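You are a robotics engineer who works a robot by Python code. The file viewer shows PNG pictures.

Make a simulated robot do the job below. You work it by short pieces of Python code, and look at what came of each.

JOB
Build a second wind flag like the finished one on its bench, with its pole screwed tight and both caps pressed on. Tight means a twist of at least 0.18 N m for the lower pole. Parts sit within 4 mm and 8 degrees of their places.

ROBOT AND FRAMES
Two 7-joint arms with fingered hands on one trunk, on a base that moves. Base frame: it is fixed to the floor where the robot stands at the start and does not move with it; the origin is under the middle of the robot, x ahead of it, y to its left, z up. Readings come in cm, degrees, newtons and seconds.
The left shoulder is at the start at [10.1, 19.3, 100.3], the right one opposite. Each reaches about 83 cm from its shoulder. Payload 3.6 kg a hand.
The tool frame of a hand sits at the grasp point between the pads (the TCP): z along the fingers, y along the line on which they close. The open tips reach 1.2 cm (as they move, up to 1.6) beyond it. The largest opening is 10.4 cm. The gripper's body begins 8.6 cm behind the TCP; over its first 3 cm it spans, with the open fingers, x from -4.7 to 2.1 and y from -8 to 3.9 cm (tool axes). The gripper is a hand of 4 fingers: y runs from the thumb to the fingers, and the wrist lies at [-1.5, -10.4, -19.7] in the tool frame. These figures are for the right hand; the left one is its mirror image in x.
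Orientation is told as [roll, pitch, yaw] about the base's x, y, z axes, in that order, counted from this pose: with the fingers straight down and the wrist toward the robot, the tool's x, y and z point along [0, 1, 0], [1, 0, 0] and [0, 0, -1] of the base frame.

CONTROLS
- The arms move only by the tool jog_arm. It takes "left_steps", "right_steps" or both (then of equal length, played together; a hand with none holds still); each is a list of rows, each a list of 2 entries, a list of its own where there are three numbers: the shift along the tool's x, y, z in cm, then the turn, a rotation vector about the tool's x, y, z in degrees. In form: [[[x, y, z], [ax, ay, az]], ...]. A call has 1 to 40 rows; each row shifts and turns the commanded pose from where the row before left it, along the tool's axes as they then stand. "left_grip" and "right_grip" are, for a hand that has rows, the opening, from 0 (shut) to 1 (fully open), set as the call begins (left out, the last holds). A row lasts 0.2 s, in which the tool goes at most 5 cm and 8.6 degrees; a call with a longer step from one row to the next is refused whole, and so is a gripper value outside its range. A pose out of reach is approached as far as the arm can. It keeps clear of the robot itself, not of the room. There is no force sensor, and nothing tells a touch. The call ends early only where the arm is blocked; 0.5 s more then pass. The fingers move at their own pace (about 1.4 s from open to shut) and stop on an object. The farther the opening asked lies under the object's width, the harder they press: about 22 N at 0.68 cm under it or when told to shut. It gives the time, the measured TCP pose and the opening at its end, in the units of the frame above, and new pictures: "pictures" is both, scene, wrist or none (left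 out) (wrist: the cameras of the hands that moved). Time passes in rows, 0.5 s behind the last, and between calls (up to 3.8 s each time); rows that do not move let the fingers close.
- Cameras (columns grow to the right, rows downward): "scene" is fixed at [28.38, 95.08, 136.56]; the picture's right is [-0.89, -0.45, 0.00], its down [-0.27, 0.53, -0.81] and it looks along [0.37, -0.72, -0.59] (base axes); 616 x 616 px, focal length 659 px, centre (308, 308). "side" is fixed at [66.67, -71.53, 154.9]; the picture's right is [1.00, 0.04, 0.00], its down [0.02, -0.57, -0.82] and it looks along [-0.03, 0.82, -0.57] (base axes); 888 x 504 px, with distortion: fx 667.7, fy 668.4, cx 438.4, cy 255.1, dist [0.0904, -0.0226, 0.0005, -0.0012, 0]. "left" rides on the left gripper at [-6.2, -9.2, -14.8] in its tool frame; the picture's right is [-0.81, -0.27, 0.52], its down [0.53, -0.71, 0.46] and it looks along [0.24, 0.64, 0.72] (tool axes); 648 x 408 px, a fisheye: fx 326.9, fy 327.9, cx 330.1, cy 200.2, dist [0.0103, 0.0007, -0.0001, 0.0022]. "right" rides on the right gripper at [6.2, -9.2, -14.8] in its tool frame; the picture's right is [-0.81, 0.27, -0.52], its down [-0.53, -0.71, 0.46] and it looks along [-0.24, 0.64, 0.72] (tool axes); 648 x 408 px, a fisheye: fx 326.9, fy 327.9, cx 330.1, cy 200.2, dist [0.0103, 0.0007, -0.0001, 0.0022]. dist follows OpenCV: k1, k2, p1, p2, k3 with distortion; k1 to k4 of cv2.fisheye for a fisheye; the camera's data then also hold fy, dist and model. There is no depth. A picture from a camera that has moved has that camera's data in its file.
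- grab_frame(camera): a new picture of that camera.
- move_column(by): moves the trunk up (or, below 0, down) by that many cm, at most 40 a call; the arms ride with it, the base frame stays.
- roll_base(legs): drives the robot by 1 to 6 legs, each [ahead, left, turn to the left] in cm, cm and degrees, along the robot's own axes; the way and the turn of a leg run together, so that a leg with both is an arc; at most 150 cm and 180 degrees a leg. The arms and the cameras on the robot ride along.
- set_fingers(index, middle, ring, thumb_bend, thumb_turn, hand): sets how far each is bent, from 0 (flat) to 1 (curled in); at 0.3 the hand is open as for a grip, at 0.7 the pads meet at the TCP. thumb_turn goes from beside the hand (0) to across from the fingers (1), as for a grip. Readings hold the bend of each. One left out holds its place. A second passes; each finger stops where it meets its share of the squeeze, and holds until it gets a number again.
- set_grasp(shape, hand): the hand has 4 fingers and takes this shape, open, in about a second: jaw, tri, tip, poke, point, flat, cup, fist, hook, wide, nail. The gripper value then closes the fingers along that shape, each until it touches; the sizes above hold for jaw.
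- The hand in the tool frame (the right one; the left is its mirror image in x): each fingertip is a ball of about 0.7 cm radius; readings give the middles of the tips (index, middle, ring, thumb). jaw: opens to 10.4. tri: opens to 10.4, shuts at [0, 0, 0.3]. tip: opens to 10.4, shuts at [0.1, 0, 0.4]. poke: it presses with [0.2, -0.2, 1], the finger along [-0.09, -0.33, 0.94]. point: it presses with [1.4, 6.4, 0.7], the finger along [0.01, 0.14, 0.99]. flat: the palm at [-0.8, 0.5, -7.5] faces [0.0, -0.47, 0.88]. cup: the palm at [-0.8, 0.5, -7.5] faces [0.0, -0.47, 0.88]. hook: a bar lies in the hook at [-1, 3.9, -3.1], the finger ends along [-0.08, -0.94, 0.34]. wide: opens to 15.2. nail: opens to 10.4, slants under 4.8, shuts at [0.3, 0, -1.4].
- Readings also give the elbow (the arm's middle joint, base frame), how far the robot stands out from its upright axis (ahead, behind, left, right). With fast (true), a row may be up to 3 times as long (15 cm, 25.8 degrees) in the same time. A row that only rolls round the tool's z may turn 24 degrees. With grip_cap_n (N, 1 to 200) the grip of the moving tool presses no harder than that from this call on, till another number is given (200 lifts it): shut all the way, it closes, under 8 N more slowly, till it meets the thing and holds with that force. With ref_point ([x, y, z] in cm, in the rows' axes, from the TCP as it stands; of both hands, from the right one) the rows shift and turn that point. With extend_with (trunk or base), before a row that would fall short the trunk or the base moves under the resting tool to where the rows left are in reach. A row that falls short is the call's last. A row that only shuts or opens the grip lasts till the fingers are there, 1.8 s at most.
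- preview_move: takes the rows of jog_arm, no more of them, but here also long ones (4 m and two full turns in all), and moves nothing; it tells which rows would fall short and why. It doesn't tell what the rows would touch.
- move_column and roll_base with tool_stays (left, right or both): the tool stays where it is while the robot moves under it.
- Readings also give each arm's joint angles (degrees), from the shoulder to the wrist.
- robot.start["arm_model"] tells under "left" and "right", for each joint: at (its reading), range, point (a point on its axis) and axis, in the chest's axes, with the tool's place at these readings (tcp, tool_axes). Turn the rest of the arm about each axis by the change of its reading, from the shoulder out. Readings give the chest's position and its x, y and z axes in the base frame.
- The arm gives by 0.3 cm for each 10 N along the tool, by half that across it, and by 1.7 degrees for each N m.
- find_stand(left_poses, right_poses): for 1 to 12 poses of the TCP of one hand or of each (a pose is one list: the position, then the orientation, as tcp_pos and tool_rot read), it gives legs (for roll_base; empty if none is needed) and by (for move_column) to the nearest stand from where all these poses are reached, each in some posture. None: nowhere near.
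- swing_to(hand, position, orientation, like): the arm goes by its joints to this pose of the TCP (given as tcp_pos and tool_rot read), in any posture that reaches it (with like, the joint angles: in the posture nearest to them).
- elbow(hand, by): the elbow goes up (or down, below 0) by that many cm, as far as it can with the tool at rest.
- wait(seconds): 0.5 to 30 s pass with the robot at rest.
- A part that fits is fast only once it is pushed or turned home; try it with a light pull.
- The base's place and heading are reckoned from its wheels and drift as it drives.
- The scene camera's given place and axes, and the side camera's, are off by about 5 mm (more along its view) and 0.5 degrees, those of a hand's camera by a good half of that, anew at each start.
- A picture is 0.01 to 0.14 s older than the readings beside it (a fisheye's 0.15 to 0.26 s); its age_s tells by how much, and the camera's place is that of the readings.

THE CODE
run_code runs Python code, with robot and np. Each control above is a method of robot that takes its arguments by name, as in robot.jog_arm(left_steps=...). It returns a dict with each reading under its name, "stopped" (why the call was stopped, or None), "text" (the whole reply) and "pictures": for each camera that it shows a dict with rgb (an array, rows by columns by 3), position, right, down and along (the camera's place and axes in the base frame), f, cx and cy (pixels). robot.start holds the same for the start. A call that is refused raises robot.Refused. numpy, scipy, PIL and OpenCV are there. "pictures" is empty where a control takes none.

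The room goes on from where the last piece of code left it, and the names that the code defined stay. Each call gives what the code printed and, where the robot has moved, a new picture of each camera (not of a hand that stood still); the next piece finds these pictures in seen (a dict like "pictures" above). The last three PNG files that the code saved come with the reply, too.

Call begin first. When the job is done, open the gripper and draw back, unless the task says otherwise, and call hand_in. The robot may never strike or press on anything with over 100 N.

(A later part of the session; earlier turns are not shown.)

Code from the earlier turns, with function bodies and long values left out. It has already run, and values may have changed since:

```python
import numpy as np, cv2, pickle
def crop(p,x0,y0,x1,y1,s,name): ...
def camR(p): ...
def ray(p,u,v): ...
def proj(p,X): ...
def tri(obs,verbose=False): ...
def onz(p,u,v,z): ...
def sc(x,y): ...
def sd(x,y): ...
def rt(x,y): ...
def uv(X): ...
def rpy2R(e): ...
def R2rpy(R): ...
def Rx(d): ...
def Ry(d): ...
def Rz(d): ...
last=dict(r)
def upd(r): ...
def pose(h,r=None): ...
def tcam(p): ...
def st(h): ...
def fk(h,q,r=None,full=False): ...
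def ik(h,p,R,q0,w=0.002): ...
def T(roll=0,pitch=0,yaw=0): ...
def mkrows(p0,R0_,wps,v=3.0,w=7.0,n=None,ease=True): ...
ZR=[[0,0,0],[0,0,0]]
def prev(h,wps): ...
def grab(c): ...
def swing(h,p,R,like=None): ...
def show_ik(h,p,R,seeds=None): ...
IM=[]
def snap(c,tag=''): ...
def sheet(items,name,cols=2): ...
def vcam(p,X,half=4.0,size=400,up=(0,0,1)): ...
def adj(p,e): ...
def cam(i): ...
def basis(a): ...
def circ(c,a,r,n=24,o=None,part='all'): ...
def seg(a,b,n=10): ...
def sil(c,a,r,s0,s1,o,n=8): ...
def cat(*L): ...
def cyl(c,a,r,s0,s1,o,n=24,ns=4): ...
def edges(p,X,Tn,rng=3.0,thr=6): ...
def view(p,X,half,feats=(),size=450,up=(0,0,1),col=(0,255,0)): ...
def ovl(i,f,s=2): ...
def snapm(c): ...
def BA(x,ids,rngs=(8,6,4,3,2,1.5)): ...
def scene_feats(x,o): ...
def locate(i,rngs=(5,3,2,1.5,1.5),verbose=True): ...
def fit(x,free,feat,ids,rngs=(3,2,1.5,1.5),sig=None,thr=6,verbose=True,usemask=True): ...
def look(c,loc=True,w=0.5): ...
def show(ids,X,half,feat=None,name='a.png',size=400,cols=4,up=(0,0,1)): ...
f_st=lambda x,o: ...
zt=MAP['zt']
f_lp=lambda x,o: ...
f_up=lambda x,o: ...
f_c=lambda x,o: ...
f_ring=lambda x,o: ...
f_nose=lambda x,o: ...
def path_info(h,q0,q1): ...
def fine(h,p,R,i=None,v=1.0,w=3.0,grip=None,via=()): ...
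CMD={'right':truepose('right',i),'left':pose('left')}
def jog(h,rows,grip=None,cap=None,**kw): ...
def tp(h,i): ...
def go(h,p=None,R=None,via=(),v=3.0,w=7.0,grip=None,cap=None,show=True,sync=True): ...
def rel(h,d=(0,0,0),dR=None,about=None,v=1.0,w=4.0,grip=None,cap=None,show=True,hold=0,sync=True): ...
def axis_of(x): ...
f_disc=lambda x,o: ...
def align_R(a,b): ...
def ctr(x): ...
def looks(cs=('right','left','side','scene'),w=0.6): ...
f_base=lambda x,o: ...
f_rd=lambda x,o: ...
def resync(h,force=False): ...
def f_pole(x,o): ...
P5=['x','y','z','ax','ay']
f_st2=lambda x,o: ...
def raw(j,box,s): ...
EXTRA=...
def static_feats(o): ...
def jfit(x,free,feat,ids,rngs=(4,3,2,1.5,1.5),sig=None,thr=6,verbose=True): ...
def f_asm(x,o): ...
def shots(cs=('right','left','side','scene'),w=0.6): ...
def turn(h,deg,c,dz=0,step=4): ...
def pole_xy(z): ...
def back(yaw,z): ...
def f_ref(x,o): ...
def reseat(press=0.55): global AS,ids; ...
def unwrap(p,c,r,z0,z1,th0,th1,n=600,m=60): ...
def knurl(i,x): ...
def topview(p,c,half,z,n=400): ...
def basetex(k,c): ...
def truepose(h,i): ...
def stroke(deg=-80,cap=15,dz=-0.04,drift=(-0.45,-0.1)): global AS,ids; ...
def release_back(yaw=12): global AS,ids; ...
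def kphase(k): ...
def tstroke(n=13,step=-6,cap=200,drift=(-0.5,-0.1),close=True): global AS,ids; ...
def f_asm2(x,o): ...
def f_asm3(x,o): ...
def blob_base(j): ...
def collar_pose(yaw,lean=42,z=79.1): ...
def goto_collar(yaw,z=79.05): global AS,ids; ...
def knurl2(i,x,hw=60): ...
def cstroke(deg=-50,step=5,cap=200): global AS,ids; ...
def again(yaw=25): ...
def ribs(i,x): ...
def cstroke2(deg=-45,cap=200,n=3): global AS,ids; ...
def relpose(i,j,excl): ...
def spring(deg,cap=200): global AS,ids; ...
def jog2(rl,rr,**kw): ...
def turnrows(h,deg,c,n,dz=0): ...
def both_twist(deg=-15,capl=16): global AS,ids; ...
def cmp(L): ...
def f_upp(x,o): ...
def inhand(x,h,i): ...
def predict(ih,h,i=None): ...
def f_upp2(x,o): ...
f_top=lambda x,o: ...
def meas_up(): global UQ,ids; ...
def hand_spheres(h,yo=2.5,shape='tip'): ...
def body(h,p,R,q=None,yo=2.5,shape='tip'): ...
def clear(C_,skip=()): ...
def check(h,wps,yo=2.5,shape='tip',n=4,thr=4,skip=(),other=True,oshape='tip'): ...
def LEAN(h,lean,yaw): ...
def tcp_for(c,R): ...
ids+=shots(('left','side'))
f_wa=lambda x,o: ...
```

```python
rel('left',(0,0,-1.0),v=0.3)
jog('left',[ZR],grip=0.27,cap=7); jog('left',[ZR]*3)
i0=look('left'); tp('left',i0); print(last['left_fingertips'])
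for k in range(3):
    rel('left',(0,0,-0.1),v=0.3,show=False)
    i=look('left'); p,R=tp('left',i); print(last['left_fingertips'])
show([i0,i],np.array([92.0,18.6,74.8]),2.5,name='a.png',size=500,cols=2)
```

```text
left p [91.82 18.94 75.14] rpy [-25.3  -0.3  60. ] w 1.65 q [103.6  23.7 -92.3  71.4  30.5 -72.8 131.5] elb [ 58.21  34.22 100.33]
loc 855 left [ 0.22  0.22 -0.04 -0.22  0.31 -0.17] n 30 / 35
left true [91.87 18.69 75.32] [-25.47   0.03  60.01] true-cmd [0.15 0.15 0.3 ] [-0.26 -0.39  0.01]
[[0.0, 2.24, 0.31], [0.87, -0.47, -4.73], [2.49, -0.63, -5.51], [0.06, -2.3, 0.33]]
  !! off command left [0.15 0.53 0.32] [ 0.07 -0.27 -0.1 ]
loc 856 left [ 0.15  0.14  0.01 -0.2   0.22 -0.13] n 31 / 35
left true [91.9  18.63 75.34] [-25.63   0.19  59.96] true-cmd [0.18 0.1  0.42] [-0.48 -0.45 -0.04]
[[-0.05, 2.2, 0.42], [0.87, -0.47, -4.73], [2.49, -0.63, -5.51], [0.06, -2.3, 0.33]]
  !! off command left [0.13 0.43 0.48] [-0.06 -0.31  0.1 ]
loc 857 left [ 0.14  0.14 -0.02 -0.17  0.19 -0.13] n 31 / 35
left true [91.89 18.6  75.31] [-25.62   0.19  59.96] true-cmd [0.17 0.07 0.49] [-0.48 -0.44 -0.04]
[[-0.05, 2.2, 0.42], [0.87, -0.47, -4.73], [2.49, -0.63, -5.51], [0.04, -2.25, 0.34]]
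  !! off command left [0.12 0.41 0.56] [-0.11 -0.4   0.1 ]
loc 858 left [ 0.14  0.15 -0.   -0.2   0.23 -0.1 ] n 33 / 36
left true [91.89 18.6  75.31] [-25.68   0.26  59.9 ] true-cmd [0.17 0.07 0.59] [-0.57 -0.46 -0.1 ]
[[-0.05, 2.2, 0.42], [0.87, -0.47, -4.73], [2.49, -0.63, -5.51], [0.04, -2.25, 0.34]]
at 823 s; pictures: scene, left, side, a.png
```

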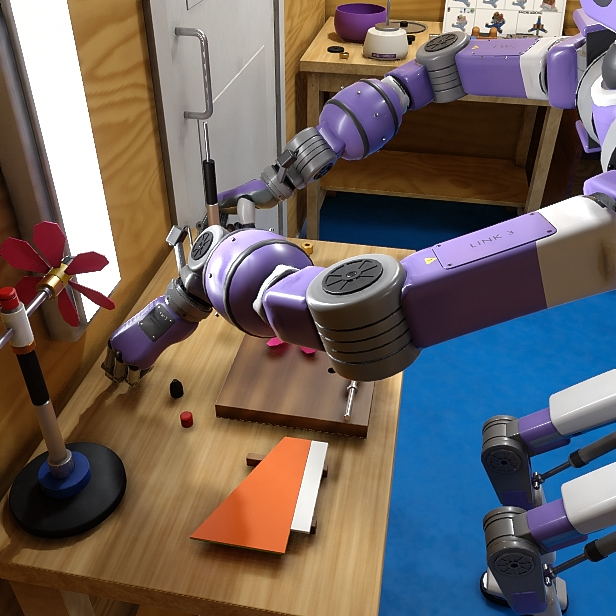

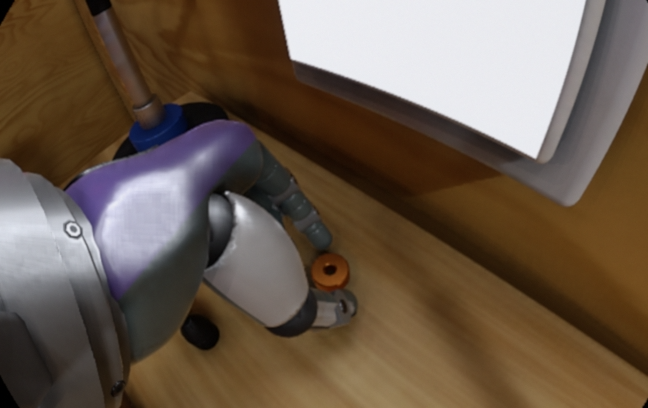

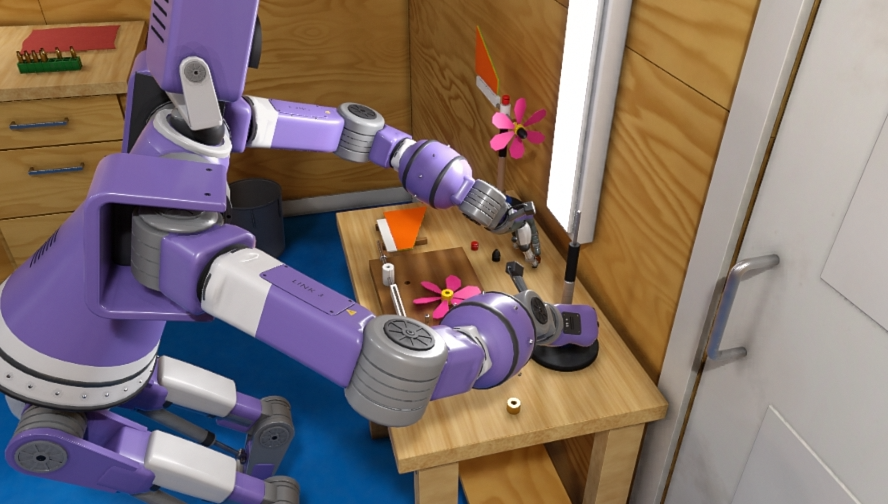

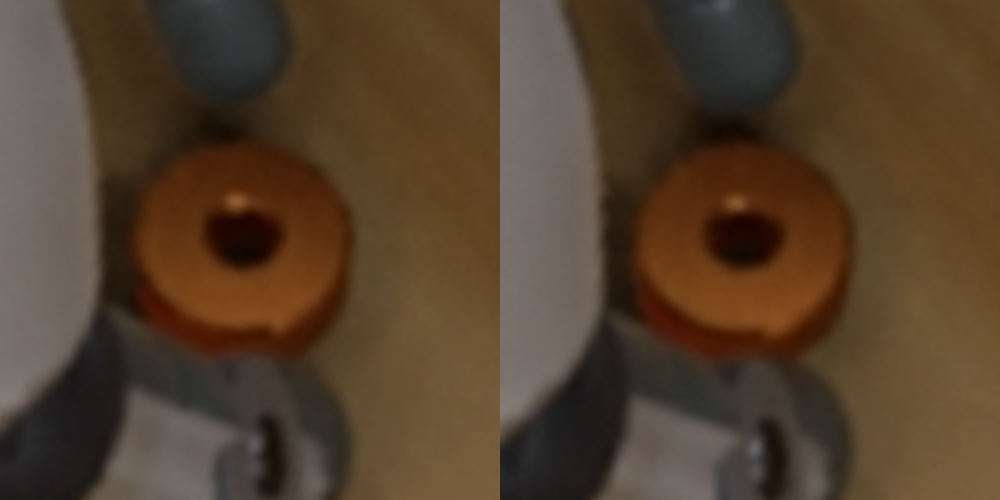

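```python
rel('left',(0,0,0.22),v=0.3,show=False,sync=False)
jog('left',[ZR],grip=0.0,cap=7); jog('left',[ZR]*6); st('left'); print(last['left_fingertips'])
i0=look('left'); tp('left',i0)
rel('left',(0,0,1.1),v=0.3)
i1=look('left'); tp('left',i1); print(last['left_fingertips'],last['left_gripper_width'])
upd(robot.wait(seconds=6))
rel('left',(-1.5,0,0),v=1.5,show=False); rel('left',(1.5,0,0),v=1.5,show=False)
i2=look('left'); print(last['left_fingertips'],last['left_gripper_width'])
from PIL import Image
sheet([cv2.resize(IM[i]['rgb'][235:325,285:375],None,fx=5,fy=5,interpolation=cv2.INTER_CUBIC) for i in (i0,i1,i2)],'a.png',3)
```

```text
left p [91.82 18.95 75.21] rpy [-25.3  -0.2  60. ] w 1.55 q [103.5  23.6 -92.1  71.1  30.6 -72.7 131.3] elb [ 58.13  33.71 100.44]
[[-0.11, 1.42, 0.4], [0.76, -0.24, -5.99], [2.49, -0.53, -6.62], [-0.12, -1.78, 0.34]]
loc 859 left [ 0.21  0.2  -0.05 -0.23  0.26 -0.16] n 29 / 36
left true [91.89 18.57 75.27] [-25.53   0.14  59.84] true-cmd [0.17 0.04 0.33] [-0.39 -0.39 -0.16]
left p [91.81 19.03 76.1 ] rpy [-25.1  -0.2  60. ] w 1.27 q [104.1  24.1 -91.6  72.3  30.9 -73.9 130.9] elb [ 58.15  34.45 100.83]
loc 860 left [ 0.2   0.28 -0.14 -0.32  0.19 -0.16] n 27 / 31
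left true [91.89 18.66 76.12] [-25.31  -0.04  59.98] true-cmd [0.17 0.13 0.08] [-0.12 -0.29 -0.02]
[[-0.06, 1.08, 0.24], [0.82, -0.36, -5.35], [2.5, -0.59, -6.25], [-0.16, -1.3, 0.2]] 1.26
loc 861 left [ 0.2   0.27 -0.13 -0.31  0.2  -0.15] n 26 / 31
[[-0.16, 1.11, 0.42], [0.8, -0.44, -5.44], [2.5, -0.59, -6.25], [-0.16, -1.3, 0.2]] 1.02
at 836 s; pictures: scene, left, side, a.png
```

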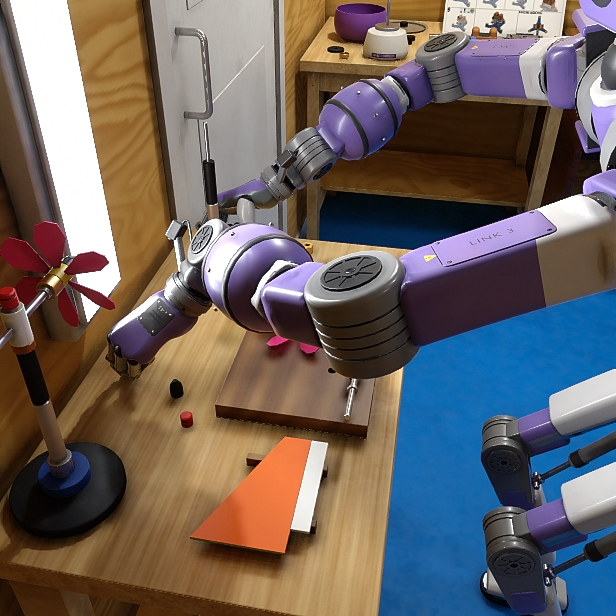

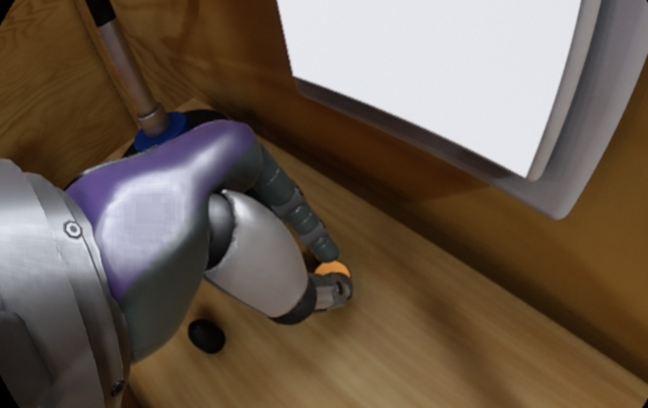

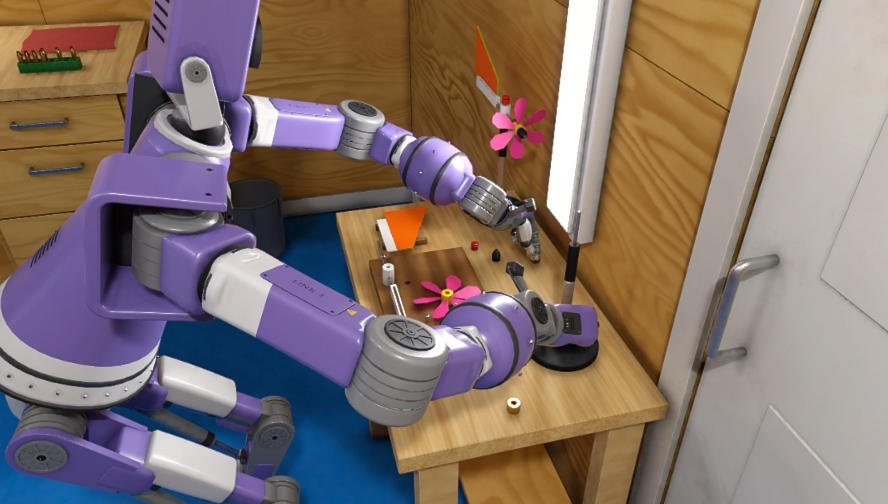

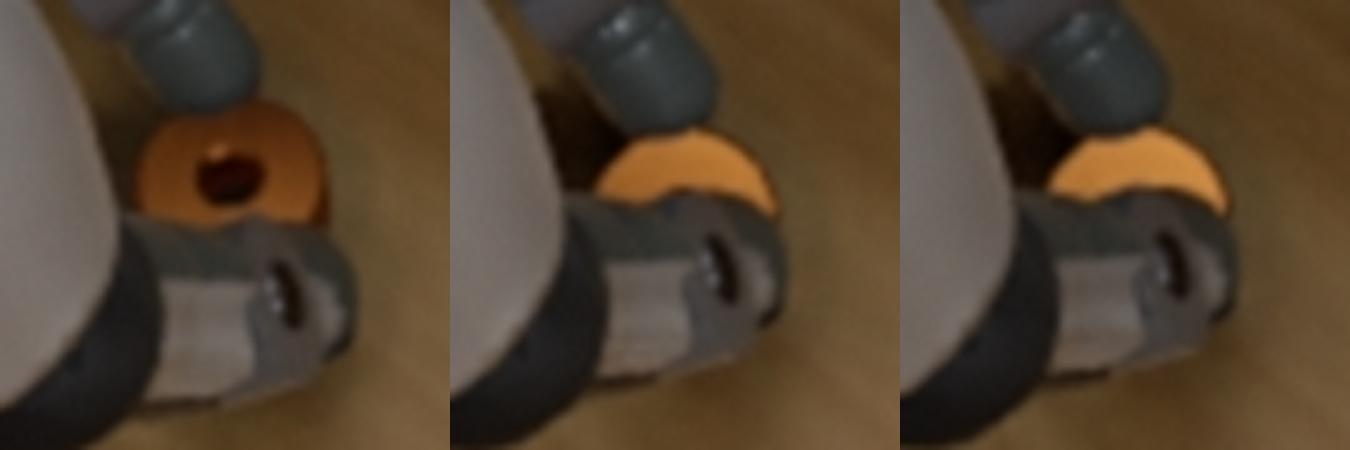

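```python
ids=looks(('left','side','scene','right'))
show(ids,np.array([91.9,18.5,75.3]),2.5,name='a.png',size=400,cols=4)
R=CMD['left'][1]
check('left',[((85.0,12.5,76.1),R)],yo=1.5)
```

```text
loc 862 left [ 0.2   0.28 -0.14 -0.3   0.17 -0.2 ] n 26 / 30
loc 865 right [ 0.2  -0.    0.08  0.01 -0.18  0.18] n 102 / 134
[85.  12.5 76.1] q [103.  22. -93.  87.  29. -88. 141.] err 0.00 {'table': (0.9, 0), 'lamp': (3.5, 2), 'nose': (1.4, 10), 'board': (3.7, 12)}
at 837 s; pictures: scene, side, a.png
```

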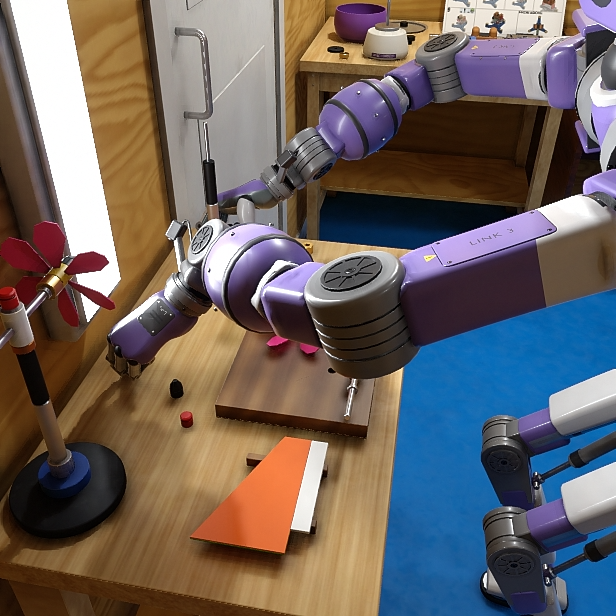

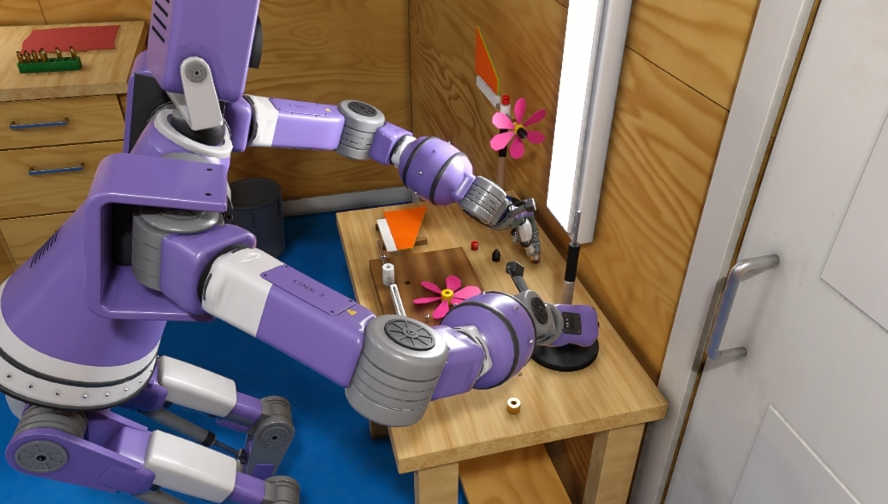

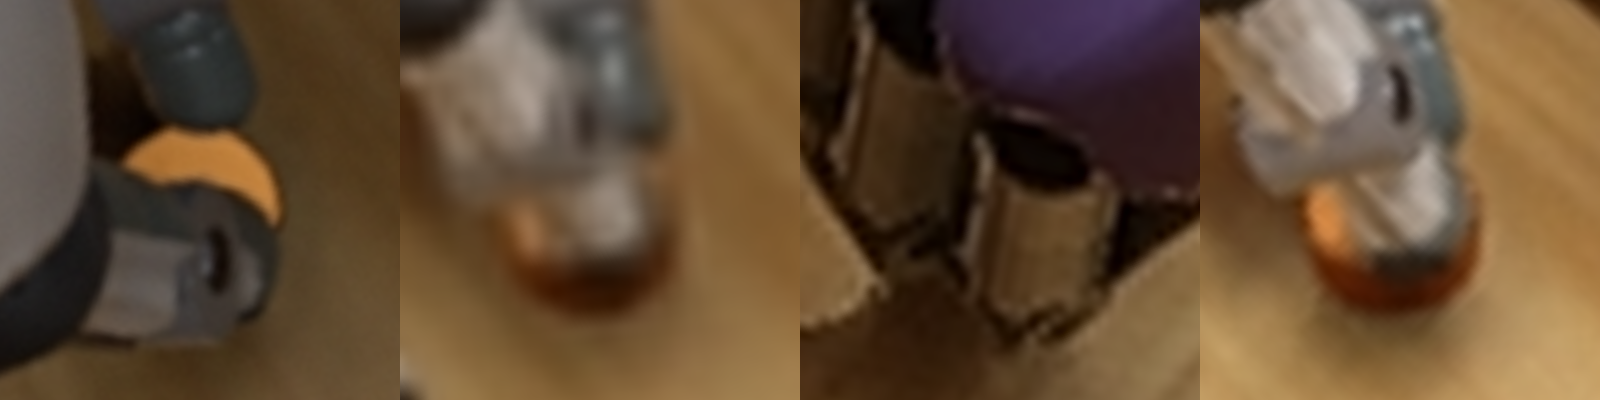

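```python
z=CMD['left'][0][2]
go('left',(88.5,15.0,z+0.1),v=0.5)
i1=look('left'); print(last['left_gripper_width'])
go('left',(85.0,12.0,z+0.1),v=0.5)
ids=looks(('left','right','side')); print(last['left_gripper_width'])
p,R=tp('left',ids[0])
show(ids,p+[0,0,-0.8],2.5,name='a.png',size=400,cols=4)
```

```text
left p [88.57 15.48 76.1 ] rpy [-25.2  -0.4  59.9] w 1.02 q [103.2  23.2 -91.8  80.5  29.  -81.3 136.1] elb [ 58.11  34.07 100.23]
loc 866 left [ 0.11  0.12  0.01 -0.4   0.38  0.16] n 39 / 47
1.02
left p [85.06 12.51 75.97] rpy [-25.2  -0.3  60. ] w 1.01 q [102.   21.8 -92.8  86.9  27.8 -87.6 141.3] elb [57.89 32.93 99.69]
loc 867 left [ 0.08  0.23  0.03 -0.34  0.22  0.2 ] n 74 / 87
loc 868 right [ 0.19 -0.02  0.08 -0.03 -0.15  0.17] n 99 / 128
1.01
left true [85.05 12.17 76.01] [-25.05  -0.    59.69] true-cmd [ 0.05  0.17 -0.13] [-0.02 -0.05 -0.31]
at 843 s; pictures: scene, left, side, a.png
```

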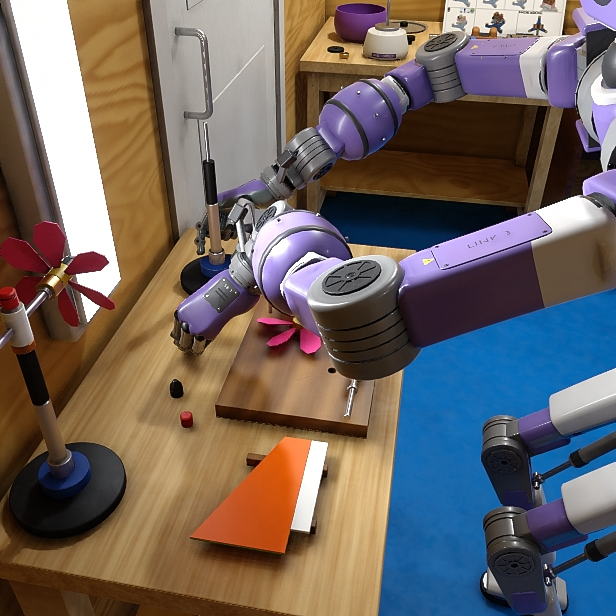

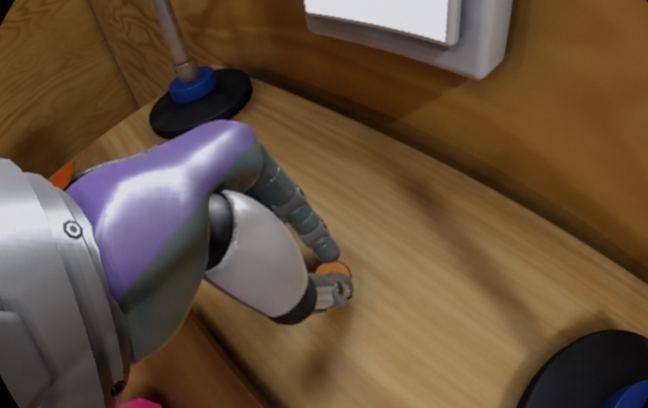

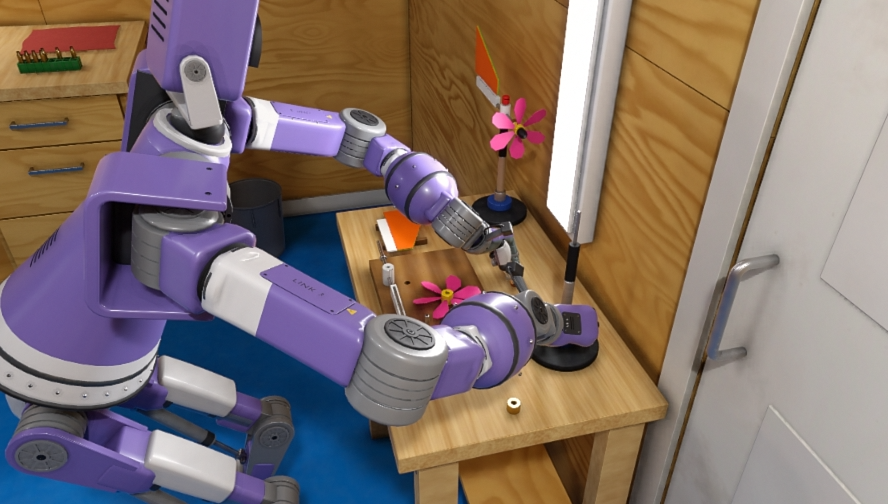

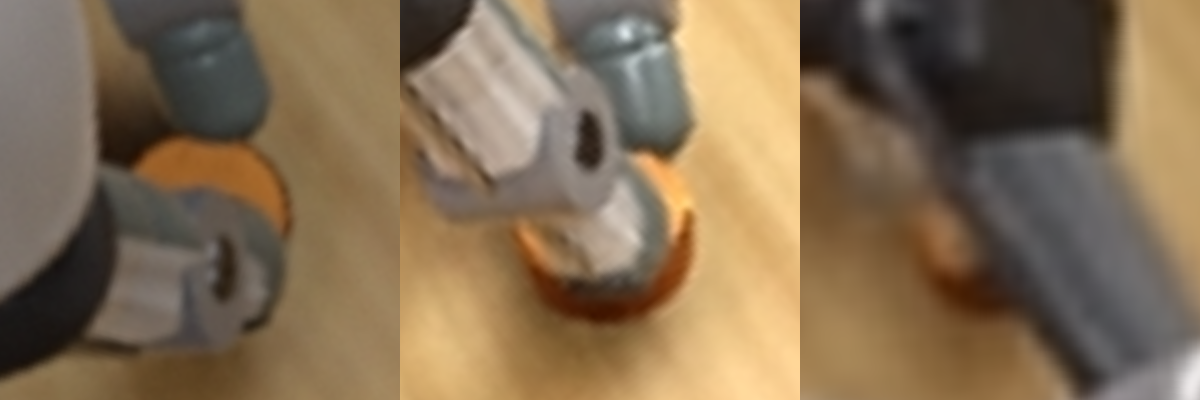

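```python
rel('left',(0,0,-0.2),v=0.2,show=False)
jog('left',[ZR],grip=0.2,cap=5); jog('left',[ZR]*2); jog('left',[ZR],grip=0.32); jog('left',[ZR]*2)
ids=shots(('left','right'))
rel('left',(0,0,3.0),v=0.8)
ids2=looks(('left','right','side','scene'))
show(ids+ids2,np.array([85,12,74.6]),2.5,name='a.png',size=400,cols=3)
for yw in (-20,0,20,40,60):
    show_ik('left',(85,12,75.5),T(yaw=yw),[last['left_joint angles']])
    show_ik('left',(86.6,-7.1,102.5),T(yaw=yw),[last['left_joint angles']])
```

```text
left p [85.12 12.42 78.84] rpy [-25.2  -0.3  60. ] w 3.32 q [104.9  22.6 -91.9  89.8  30.4 -90.3 140.4] elb [ 58.25  33.6  101.25]
loc 872 left [ 0.22  0.18 -0.07 -0.29  0.37  0.21] n 67 / 74
loc 873 right [ 0.18 -0.02  0.08 -0.03 -0.14  0.16] n 99 / 132
left [ 113.   31. -104.   84.   53.  -44.   53.] err 0.00 elb [ 57.91  37.67 104.92]
left [128.  -2. -74.  58.  63. -78.  39.] err 0.00 elb [ 60.91  20.36 114.19]
left [ 112.   27. -102.   85.   44.  -59.   77.] err 0.00 elb [ 58.56  35.9  104.23]
left [131.  -7. -77.  54.  58. -85.  59.] err 0.00 elb [ 60.27  17.58 115.22]
left [110.  22. -99.  82.  41. -74.  93.] err 0.00 elb [ 59.3   33.09 103.08]
left [133. -16. -79.  40.  54. -93.  72.] err 0.00 elb [ 58.71  12.86 115.82]
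left [108.  15. -95.  74.  42. -86. 106.] err 0.00 elb [ 59.89  29.49 102.05]
left [137. -20. -90.  34.  64. -98.  89.] err 1.92 elb [ 57.52  10.84 117.15]
left [106.   7. -91.  61.  44. -96. 117.] err 0.00 elb [ 60.11  25.26 101.27]
left [ 136.  -20.  -90.   35.   65. -106.  107.] err 4.85 elb [ 57.56  10.84 117.01]
at 850 s; pictures: scene, left, side, a.png
```

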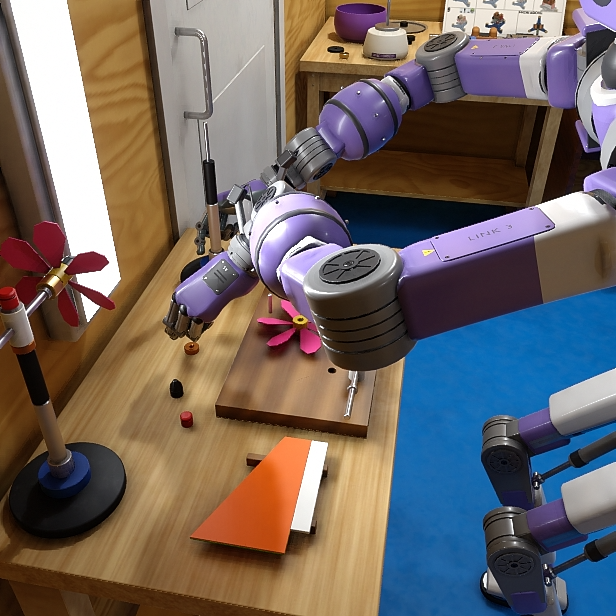

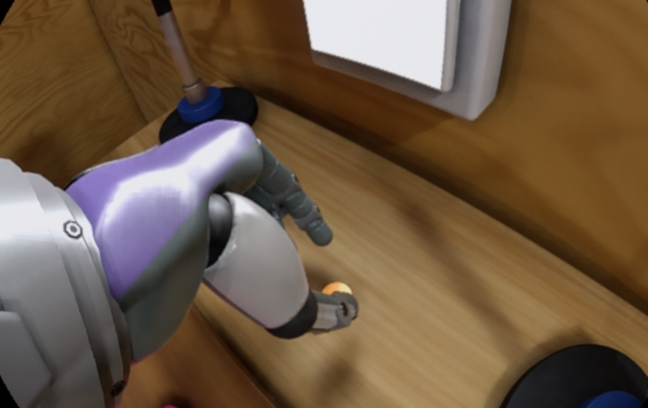

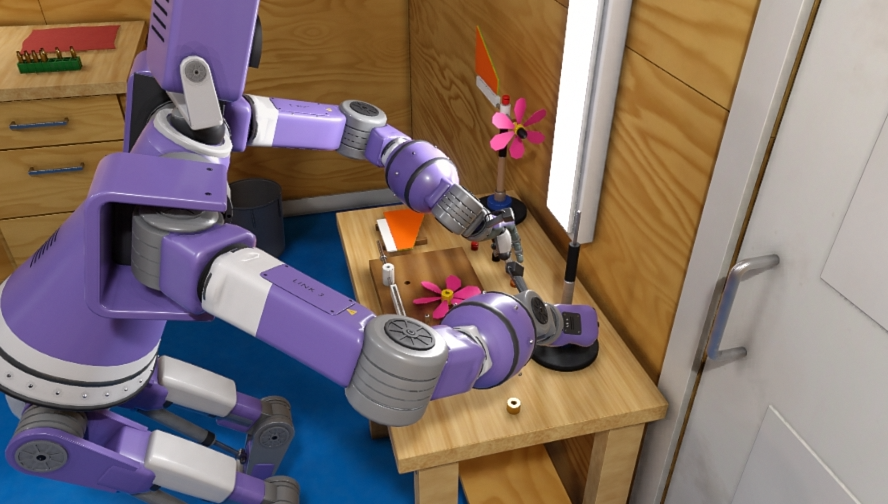

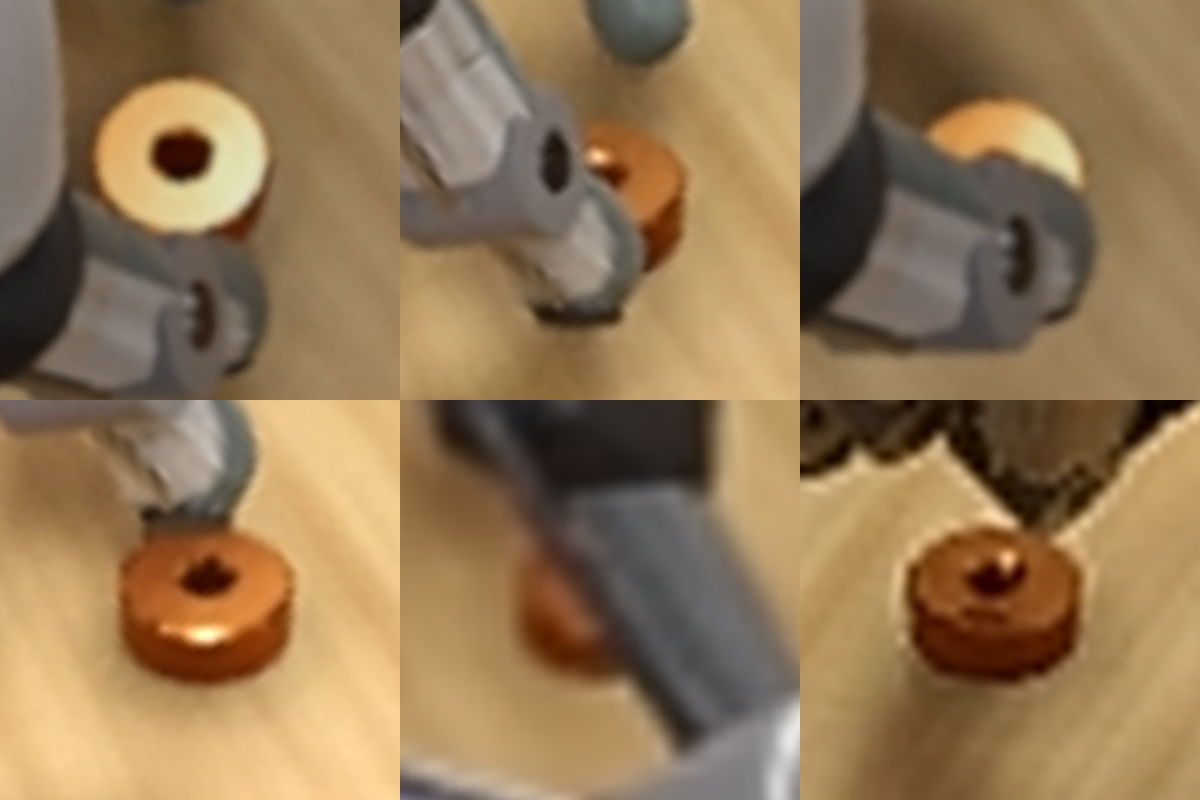

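```python
x=dict(x=85.0,y=12.0,z=zt+.75,ax=0,ay=0)
WA2=fit(dict(x=85.0,y=12.0,r=1.09,z0=zt,z1=zt+.75,ri=.35),['x','y','z1','r','ri'],f_ring,[ids2[1],ids2[3]],rngs=(5,3,2,1.5))
print(cam(ids2[1])['position'])
check('left',[((85,12,79),T(yaw=0))],yo=3)
go('left',(85,12,79),T(yaw=0),w=6)
upd(robot.set_grasp(shape='nail',hand='left'))
out=[]
for g in (0.45,0.32,0.21,0.1):
    jog('left',[ZR],grip=g,cap=20); jog('left',[ZR]*2)
    i,j=shots(('right','left')); print(g,last['left_gripper_width'],last['left_fingertips'])
    out+=[i,j]
show(out[0::2]+out[1::2],np.array([85,12,79.5]),4.0,name='a.png',size=400,cols=4)
```

```text
{'x': 85.08, 'y': 11.993, 'z1': 74.878, 'r': 1.088, 'ri': 0.321} sd [0.011, 0.015, 0.017, 0.01, 0.018] med 0.14 n 66 / 80
[ 76.2  -10.32  94.53]
[85. 12. 79.] q [ 116.   28. -101.   88.   47.  -61.   75.] err 0.01 {'table': (3.7, 5), 'lamp': (3.3, 2)}
left p [85.12 12.46 78.9 ] rpy [ 0.4 -0.3  0.2] w 3.32 q [ 116.4   28.4 -102.3   87.9   47.3  -60.7   75.7] elb [ 58.77  36.08 106.49]
0.45 4.72 [[-0.06, 3.07, -1.42], [0.98, -0.39, -4.67], [2.57, -0.75, -5.54], [-0.18, -3.08, -1.47]]
0.32 3.29 [[-0.19, 2.39, -1.36], [0.98, -0.39, -4.67], [2.52, -0.76, -5.56], [-0.23, -2.45, -1.53]]
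0.21 2.08 [[-0.31, 1.83, -1.3], [0.95, -0.43, -4.69], [2.51, -0.71, -5.42], [-0.27, -1.76, -1.57]]
0.1 1.03 [[-0.3, 1.25, -1.34], [0.95, -0.36, -4.76], [2.51, -0.71, -5.42], [-0.34, -1.3, -1.49]]
at 863 s; pictures: scene, left, side, a.png
```

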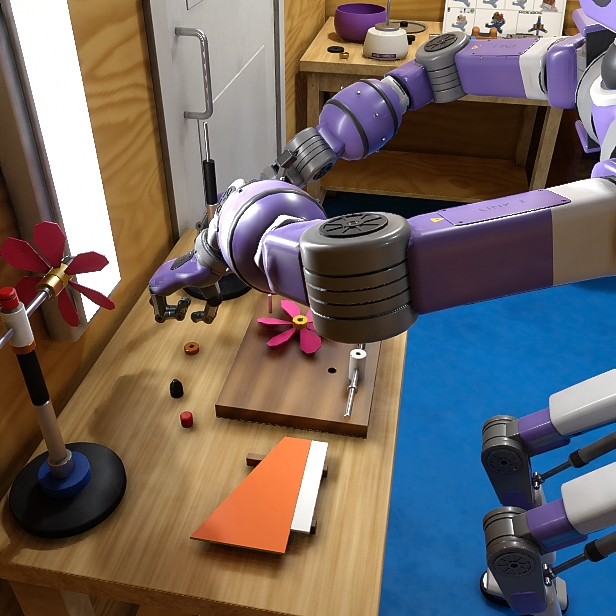

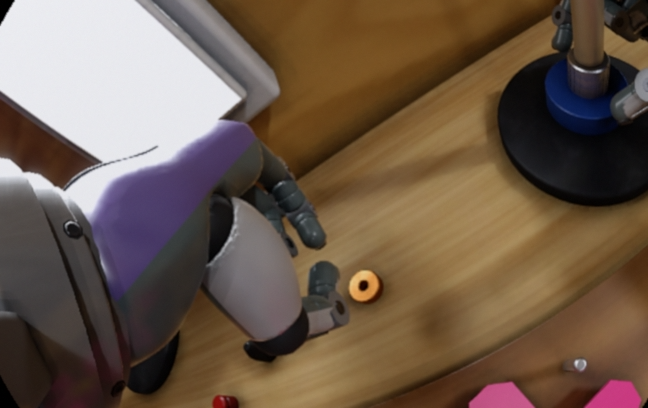

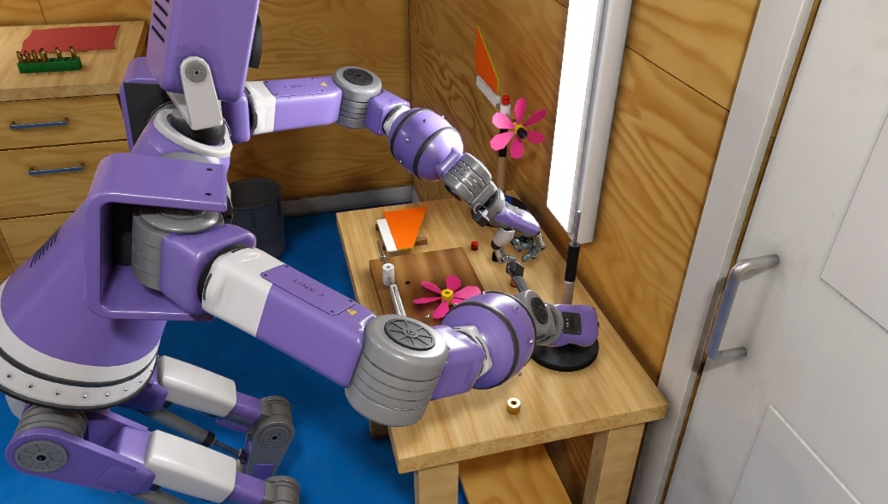

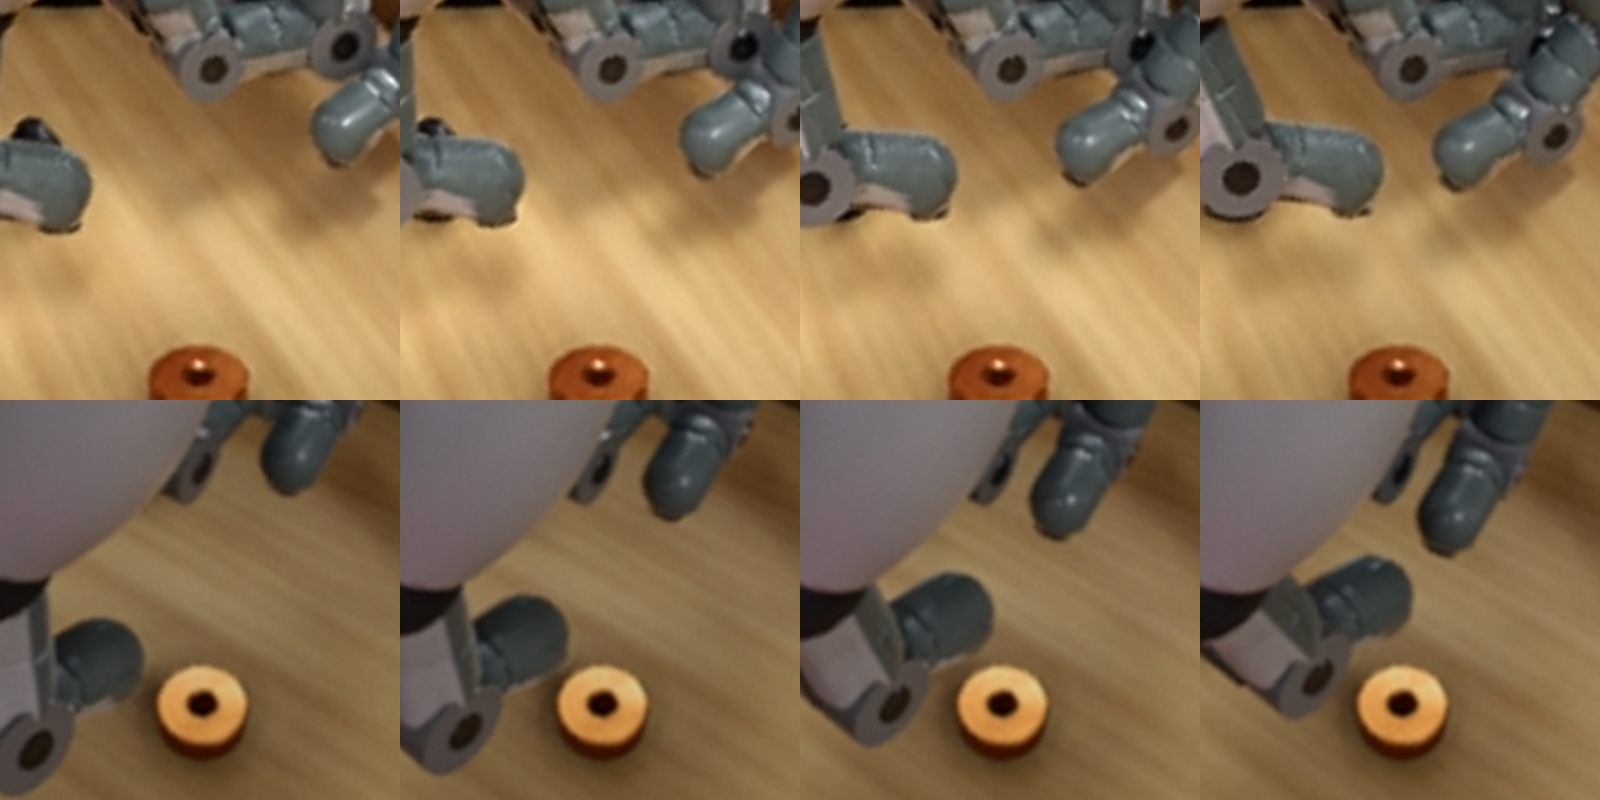

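```python
jog('left',[ZR],grip=0.31,cap=20)
go('left',(85.03,12.05,74.6),v=1.0)
i=look('left'); p,R=tp('left',i)
ft=np.array(last['left_fingertips']); m=p+R@(ft[0]+ft[3])/2; print('mid',m,ft[[0,3]])
d=np.array([85.08,11.99,0])-m; d[2]=-0.7; print(d)
rel('left',d,v=0.4,show=False)
ids=looks(('left','right','scene')); p,R=tp('left',ids[0]); ft=np.array(last['left_fingertips']); print(p+ft[[0,3]]@R.T)
show(ids,np.array([85.08,12,74.8]),3.0,[p+ft[[0,3]]@R.T],name='a.png',size=500,cols=3)
```

```text
left p [85.26 12.54 74.52] rpy [ 0.4 -0.3  0.3] w 3.24 q [ 111.2   26.9 -102.8   84.    42.7  -57.4   77.1] elb [ 58.45  36.21 103.97]
loc 884 left [0.05 0.12 0.08 0.04 0.06 0.21] n 68 / 76
left true [85.09 12.29 74.43] [ 0.44 -0.31  0.16] true-cmd [ 0.07  0.25 -0.17] [ 0.44 -0.31  0.16]
mid [85.1  12.09 75.86] [[-0.24  2.39 -1.31]
 [-0.14 -2.37 -1.55]]
[-0.02 -0.1  -0.7 ]
loc 885 left [0.13 0.08 0.1  0.   0.15 0.18] n 64 / 73
loc 886 right [ 0.17 -0.01  0.09 -0.01 -0.13  0.12] n 92 / 121
left true [85.05 12.24 73.81] [ 0.33 -0.2   0.11] true-cmd [ 0.04  0.3  -0.09] [ 0.33 -0.2   0.11]
[[87.44 12.   75.13]
 [82.68 12.09 75.35]]
at 867 s; pictures: scene, left, side, a.png
```

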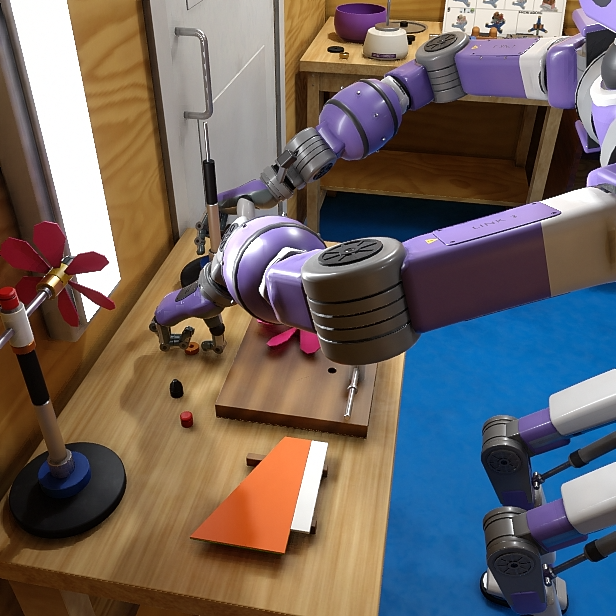

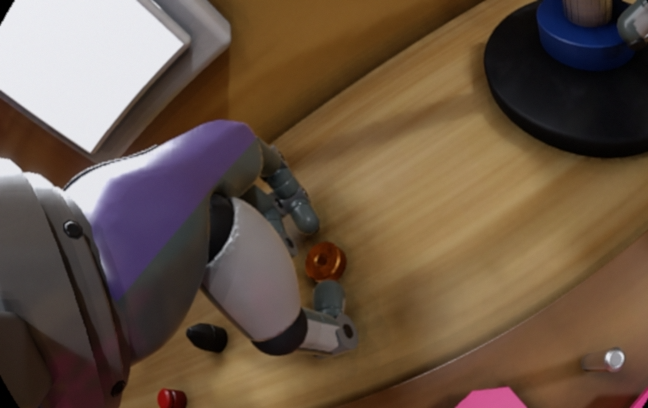

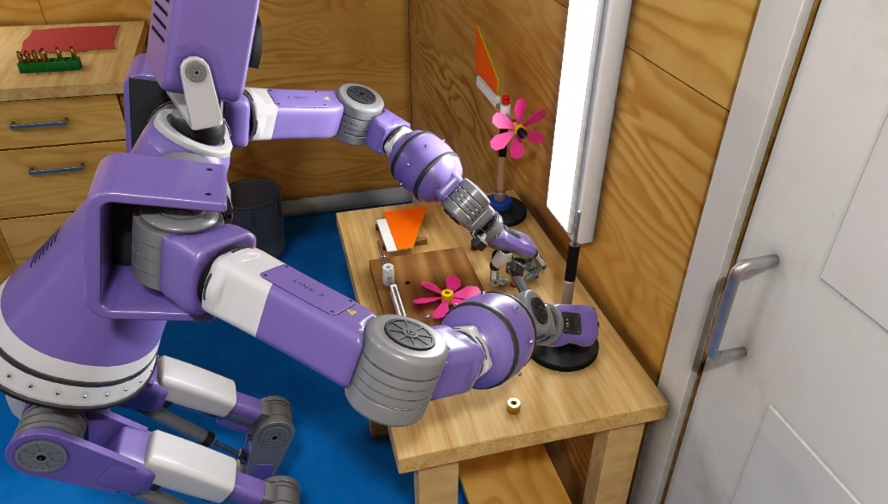

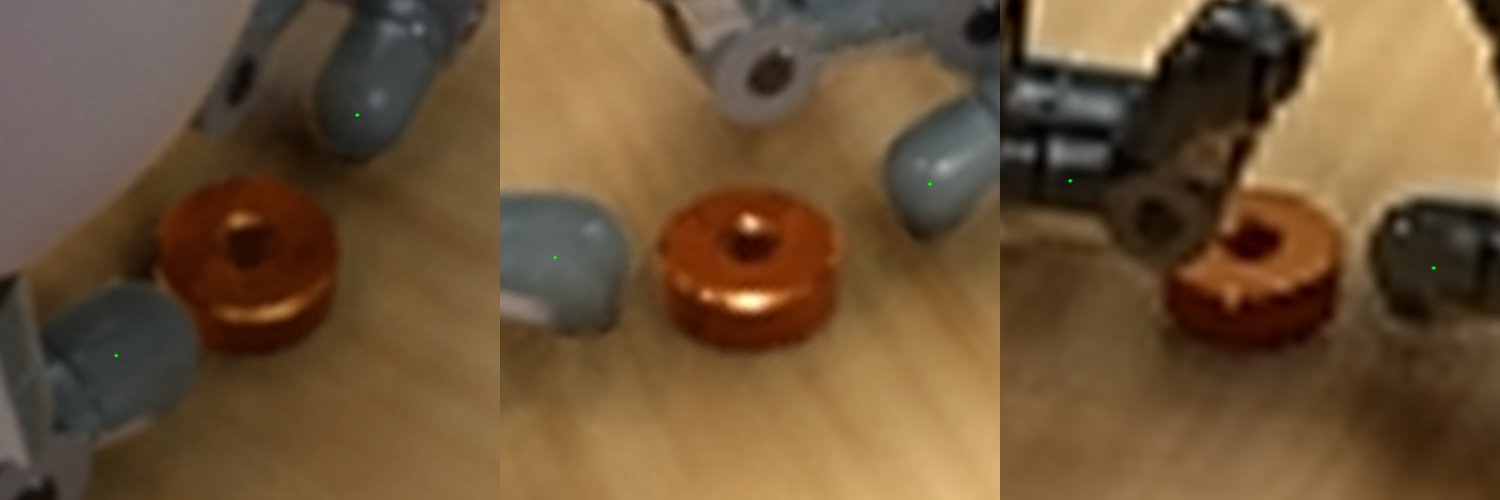

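```python
rel('left',(0.05,-0.05,-0.35),v=0.2,show=False)
i=look('left'); tp('left',i)
rel('left',(0,0,-0.12),v=0.2,show=False)
i=look('left'); tp('left',i)
rel('left',(0,0,-0.1),v=0.2,show=False)
i=look('left'); tp('left',i)
ids=shots(('left','right','scene'))
show(ids,np.array([85.08,12,74.8]),3.0,name='a.png',size=500,cols=3)
```

```text
loc 888 left [ 0.19  0.19  0.11 -0.11  0.26  0.22] n 60 / 69
left true [85.12 12.11 73.49] [ 0.28 -0.17  0.07] true-cmd [ 0.06  0.22 -0.06] [ 0.28 -0.17  0.07]
loc 889 left [ 0.06  0.2   0.06 -0.    0.15  0.17] n 60 / 68
left true [85.12 12.12 73.34] [ 0.4  -0.3   0.12] true-cmd [ 0.06  0.23 -0.09] [ 0.4  -0.3   0.12]
loc 890 left [0.12 0.03 0.21 0.02 0.19 0.14] n 61 / 65
left true [85.2  12.15 73.27] [ 0.26 -0.35  0.07] true-cmd [ 0.14  0.25 -0.07] [ 0.26 -0.35  0.07]
at 871 s; pictures: scene, left, side, a.png
```

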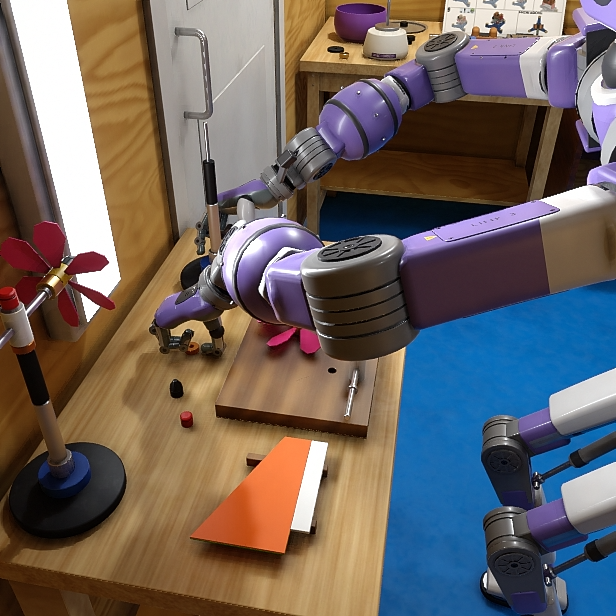

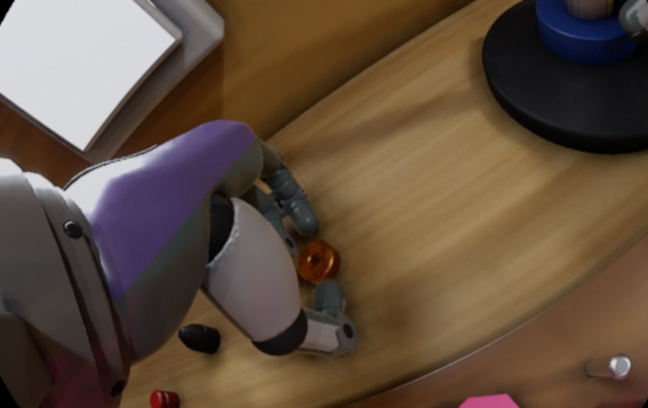

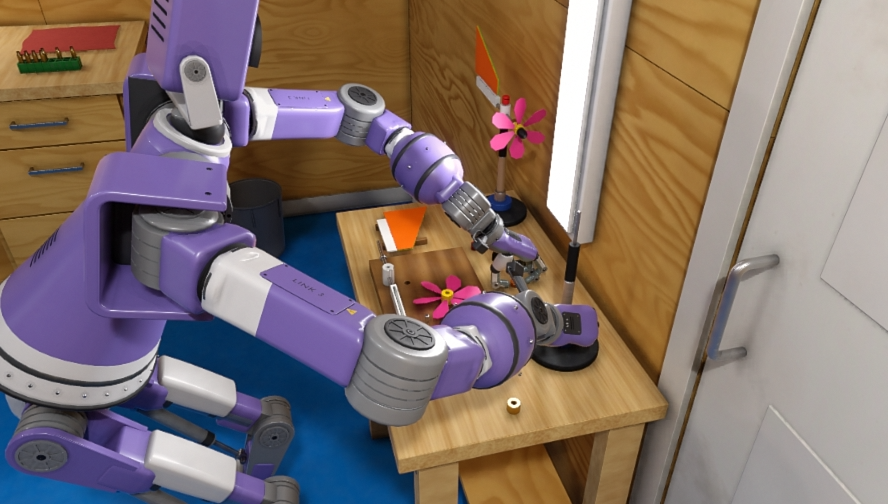

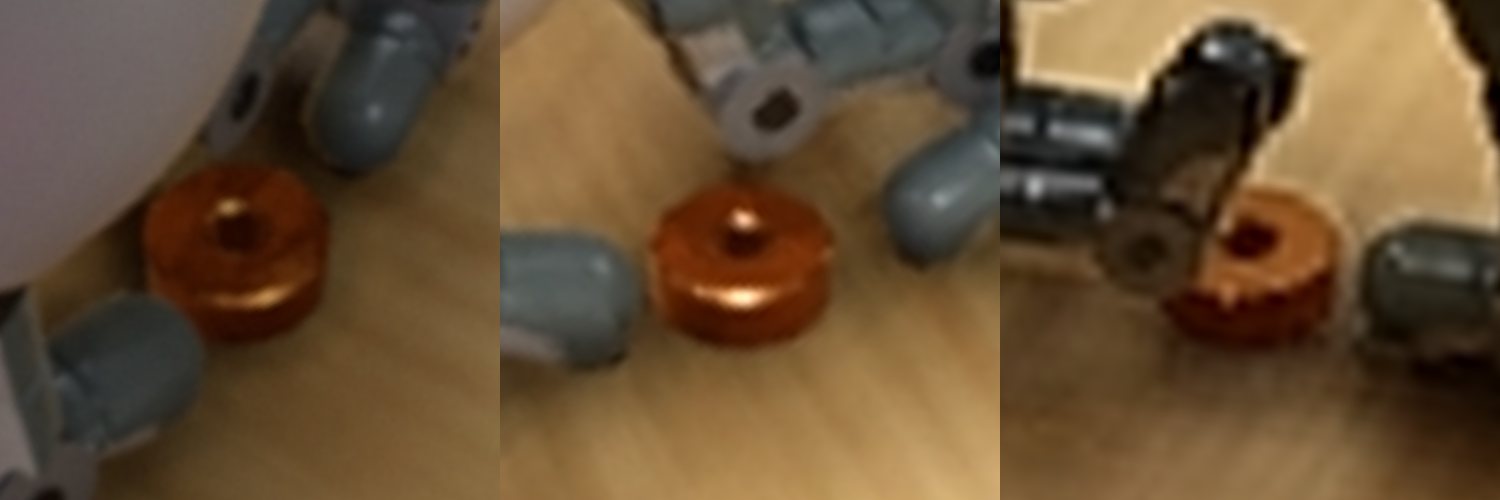

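```python
for k in range(3):
    rel('left',(0,0,-0.08),v=0.2,show=False)
    i=look('left'); p,R=tp('left',i); print(last['left_fingertips'][0],last['left_fingertips'][3])
    if (p-CMD['left'][0])[2]>0.02: break
```

```text
loc 894 left [ 0.14  0.03  0.2  -0.    0.2   0.15] n 59 / 65
left true [85.22 12.13 73.27] [ 0.26 -0.45  0.08] true-cmd [0.16 0.24 0.02] [ 0.26 -0.45  0.09]
[-0.18, 2.29, -1.44] [-0.14, -2.37, -1.55]
at 873 s; pictures: scene, side
```

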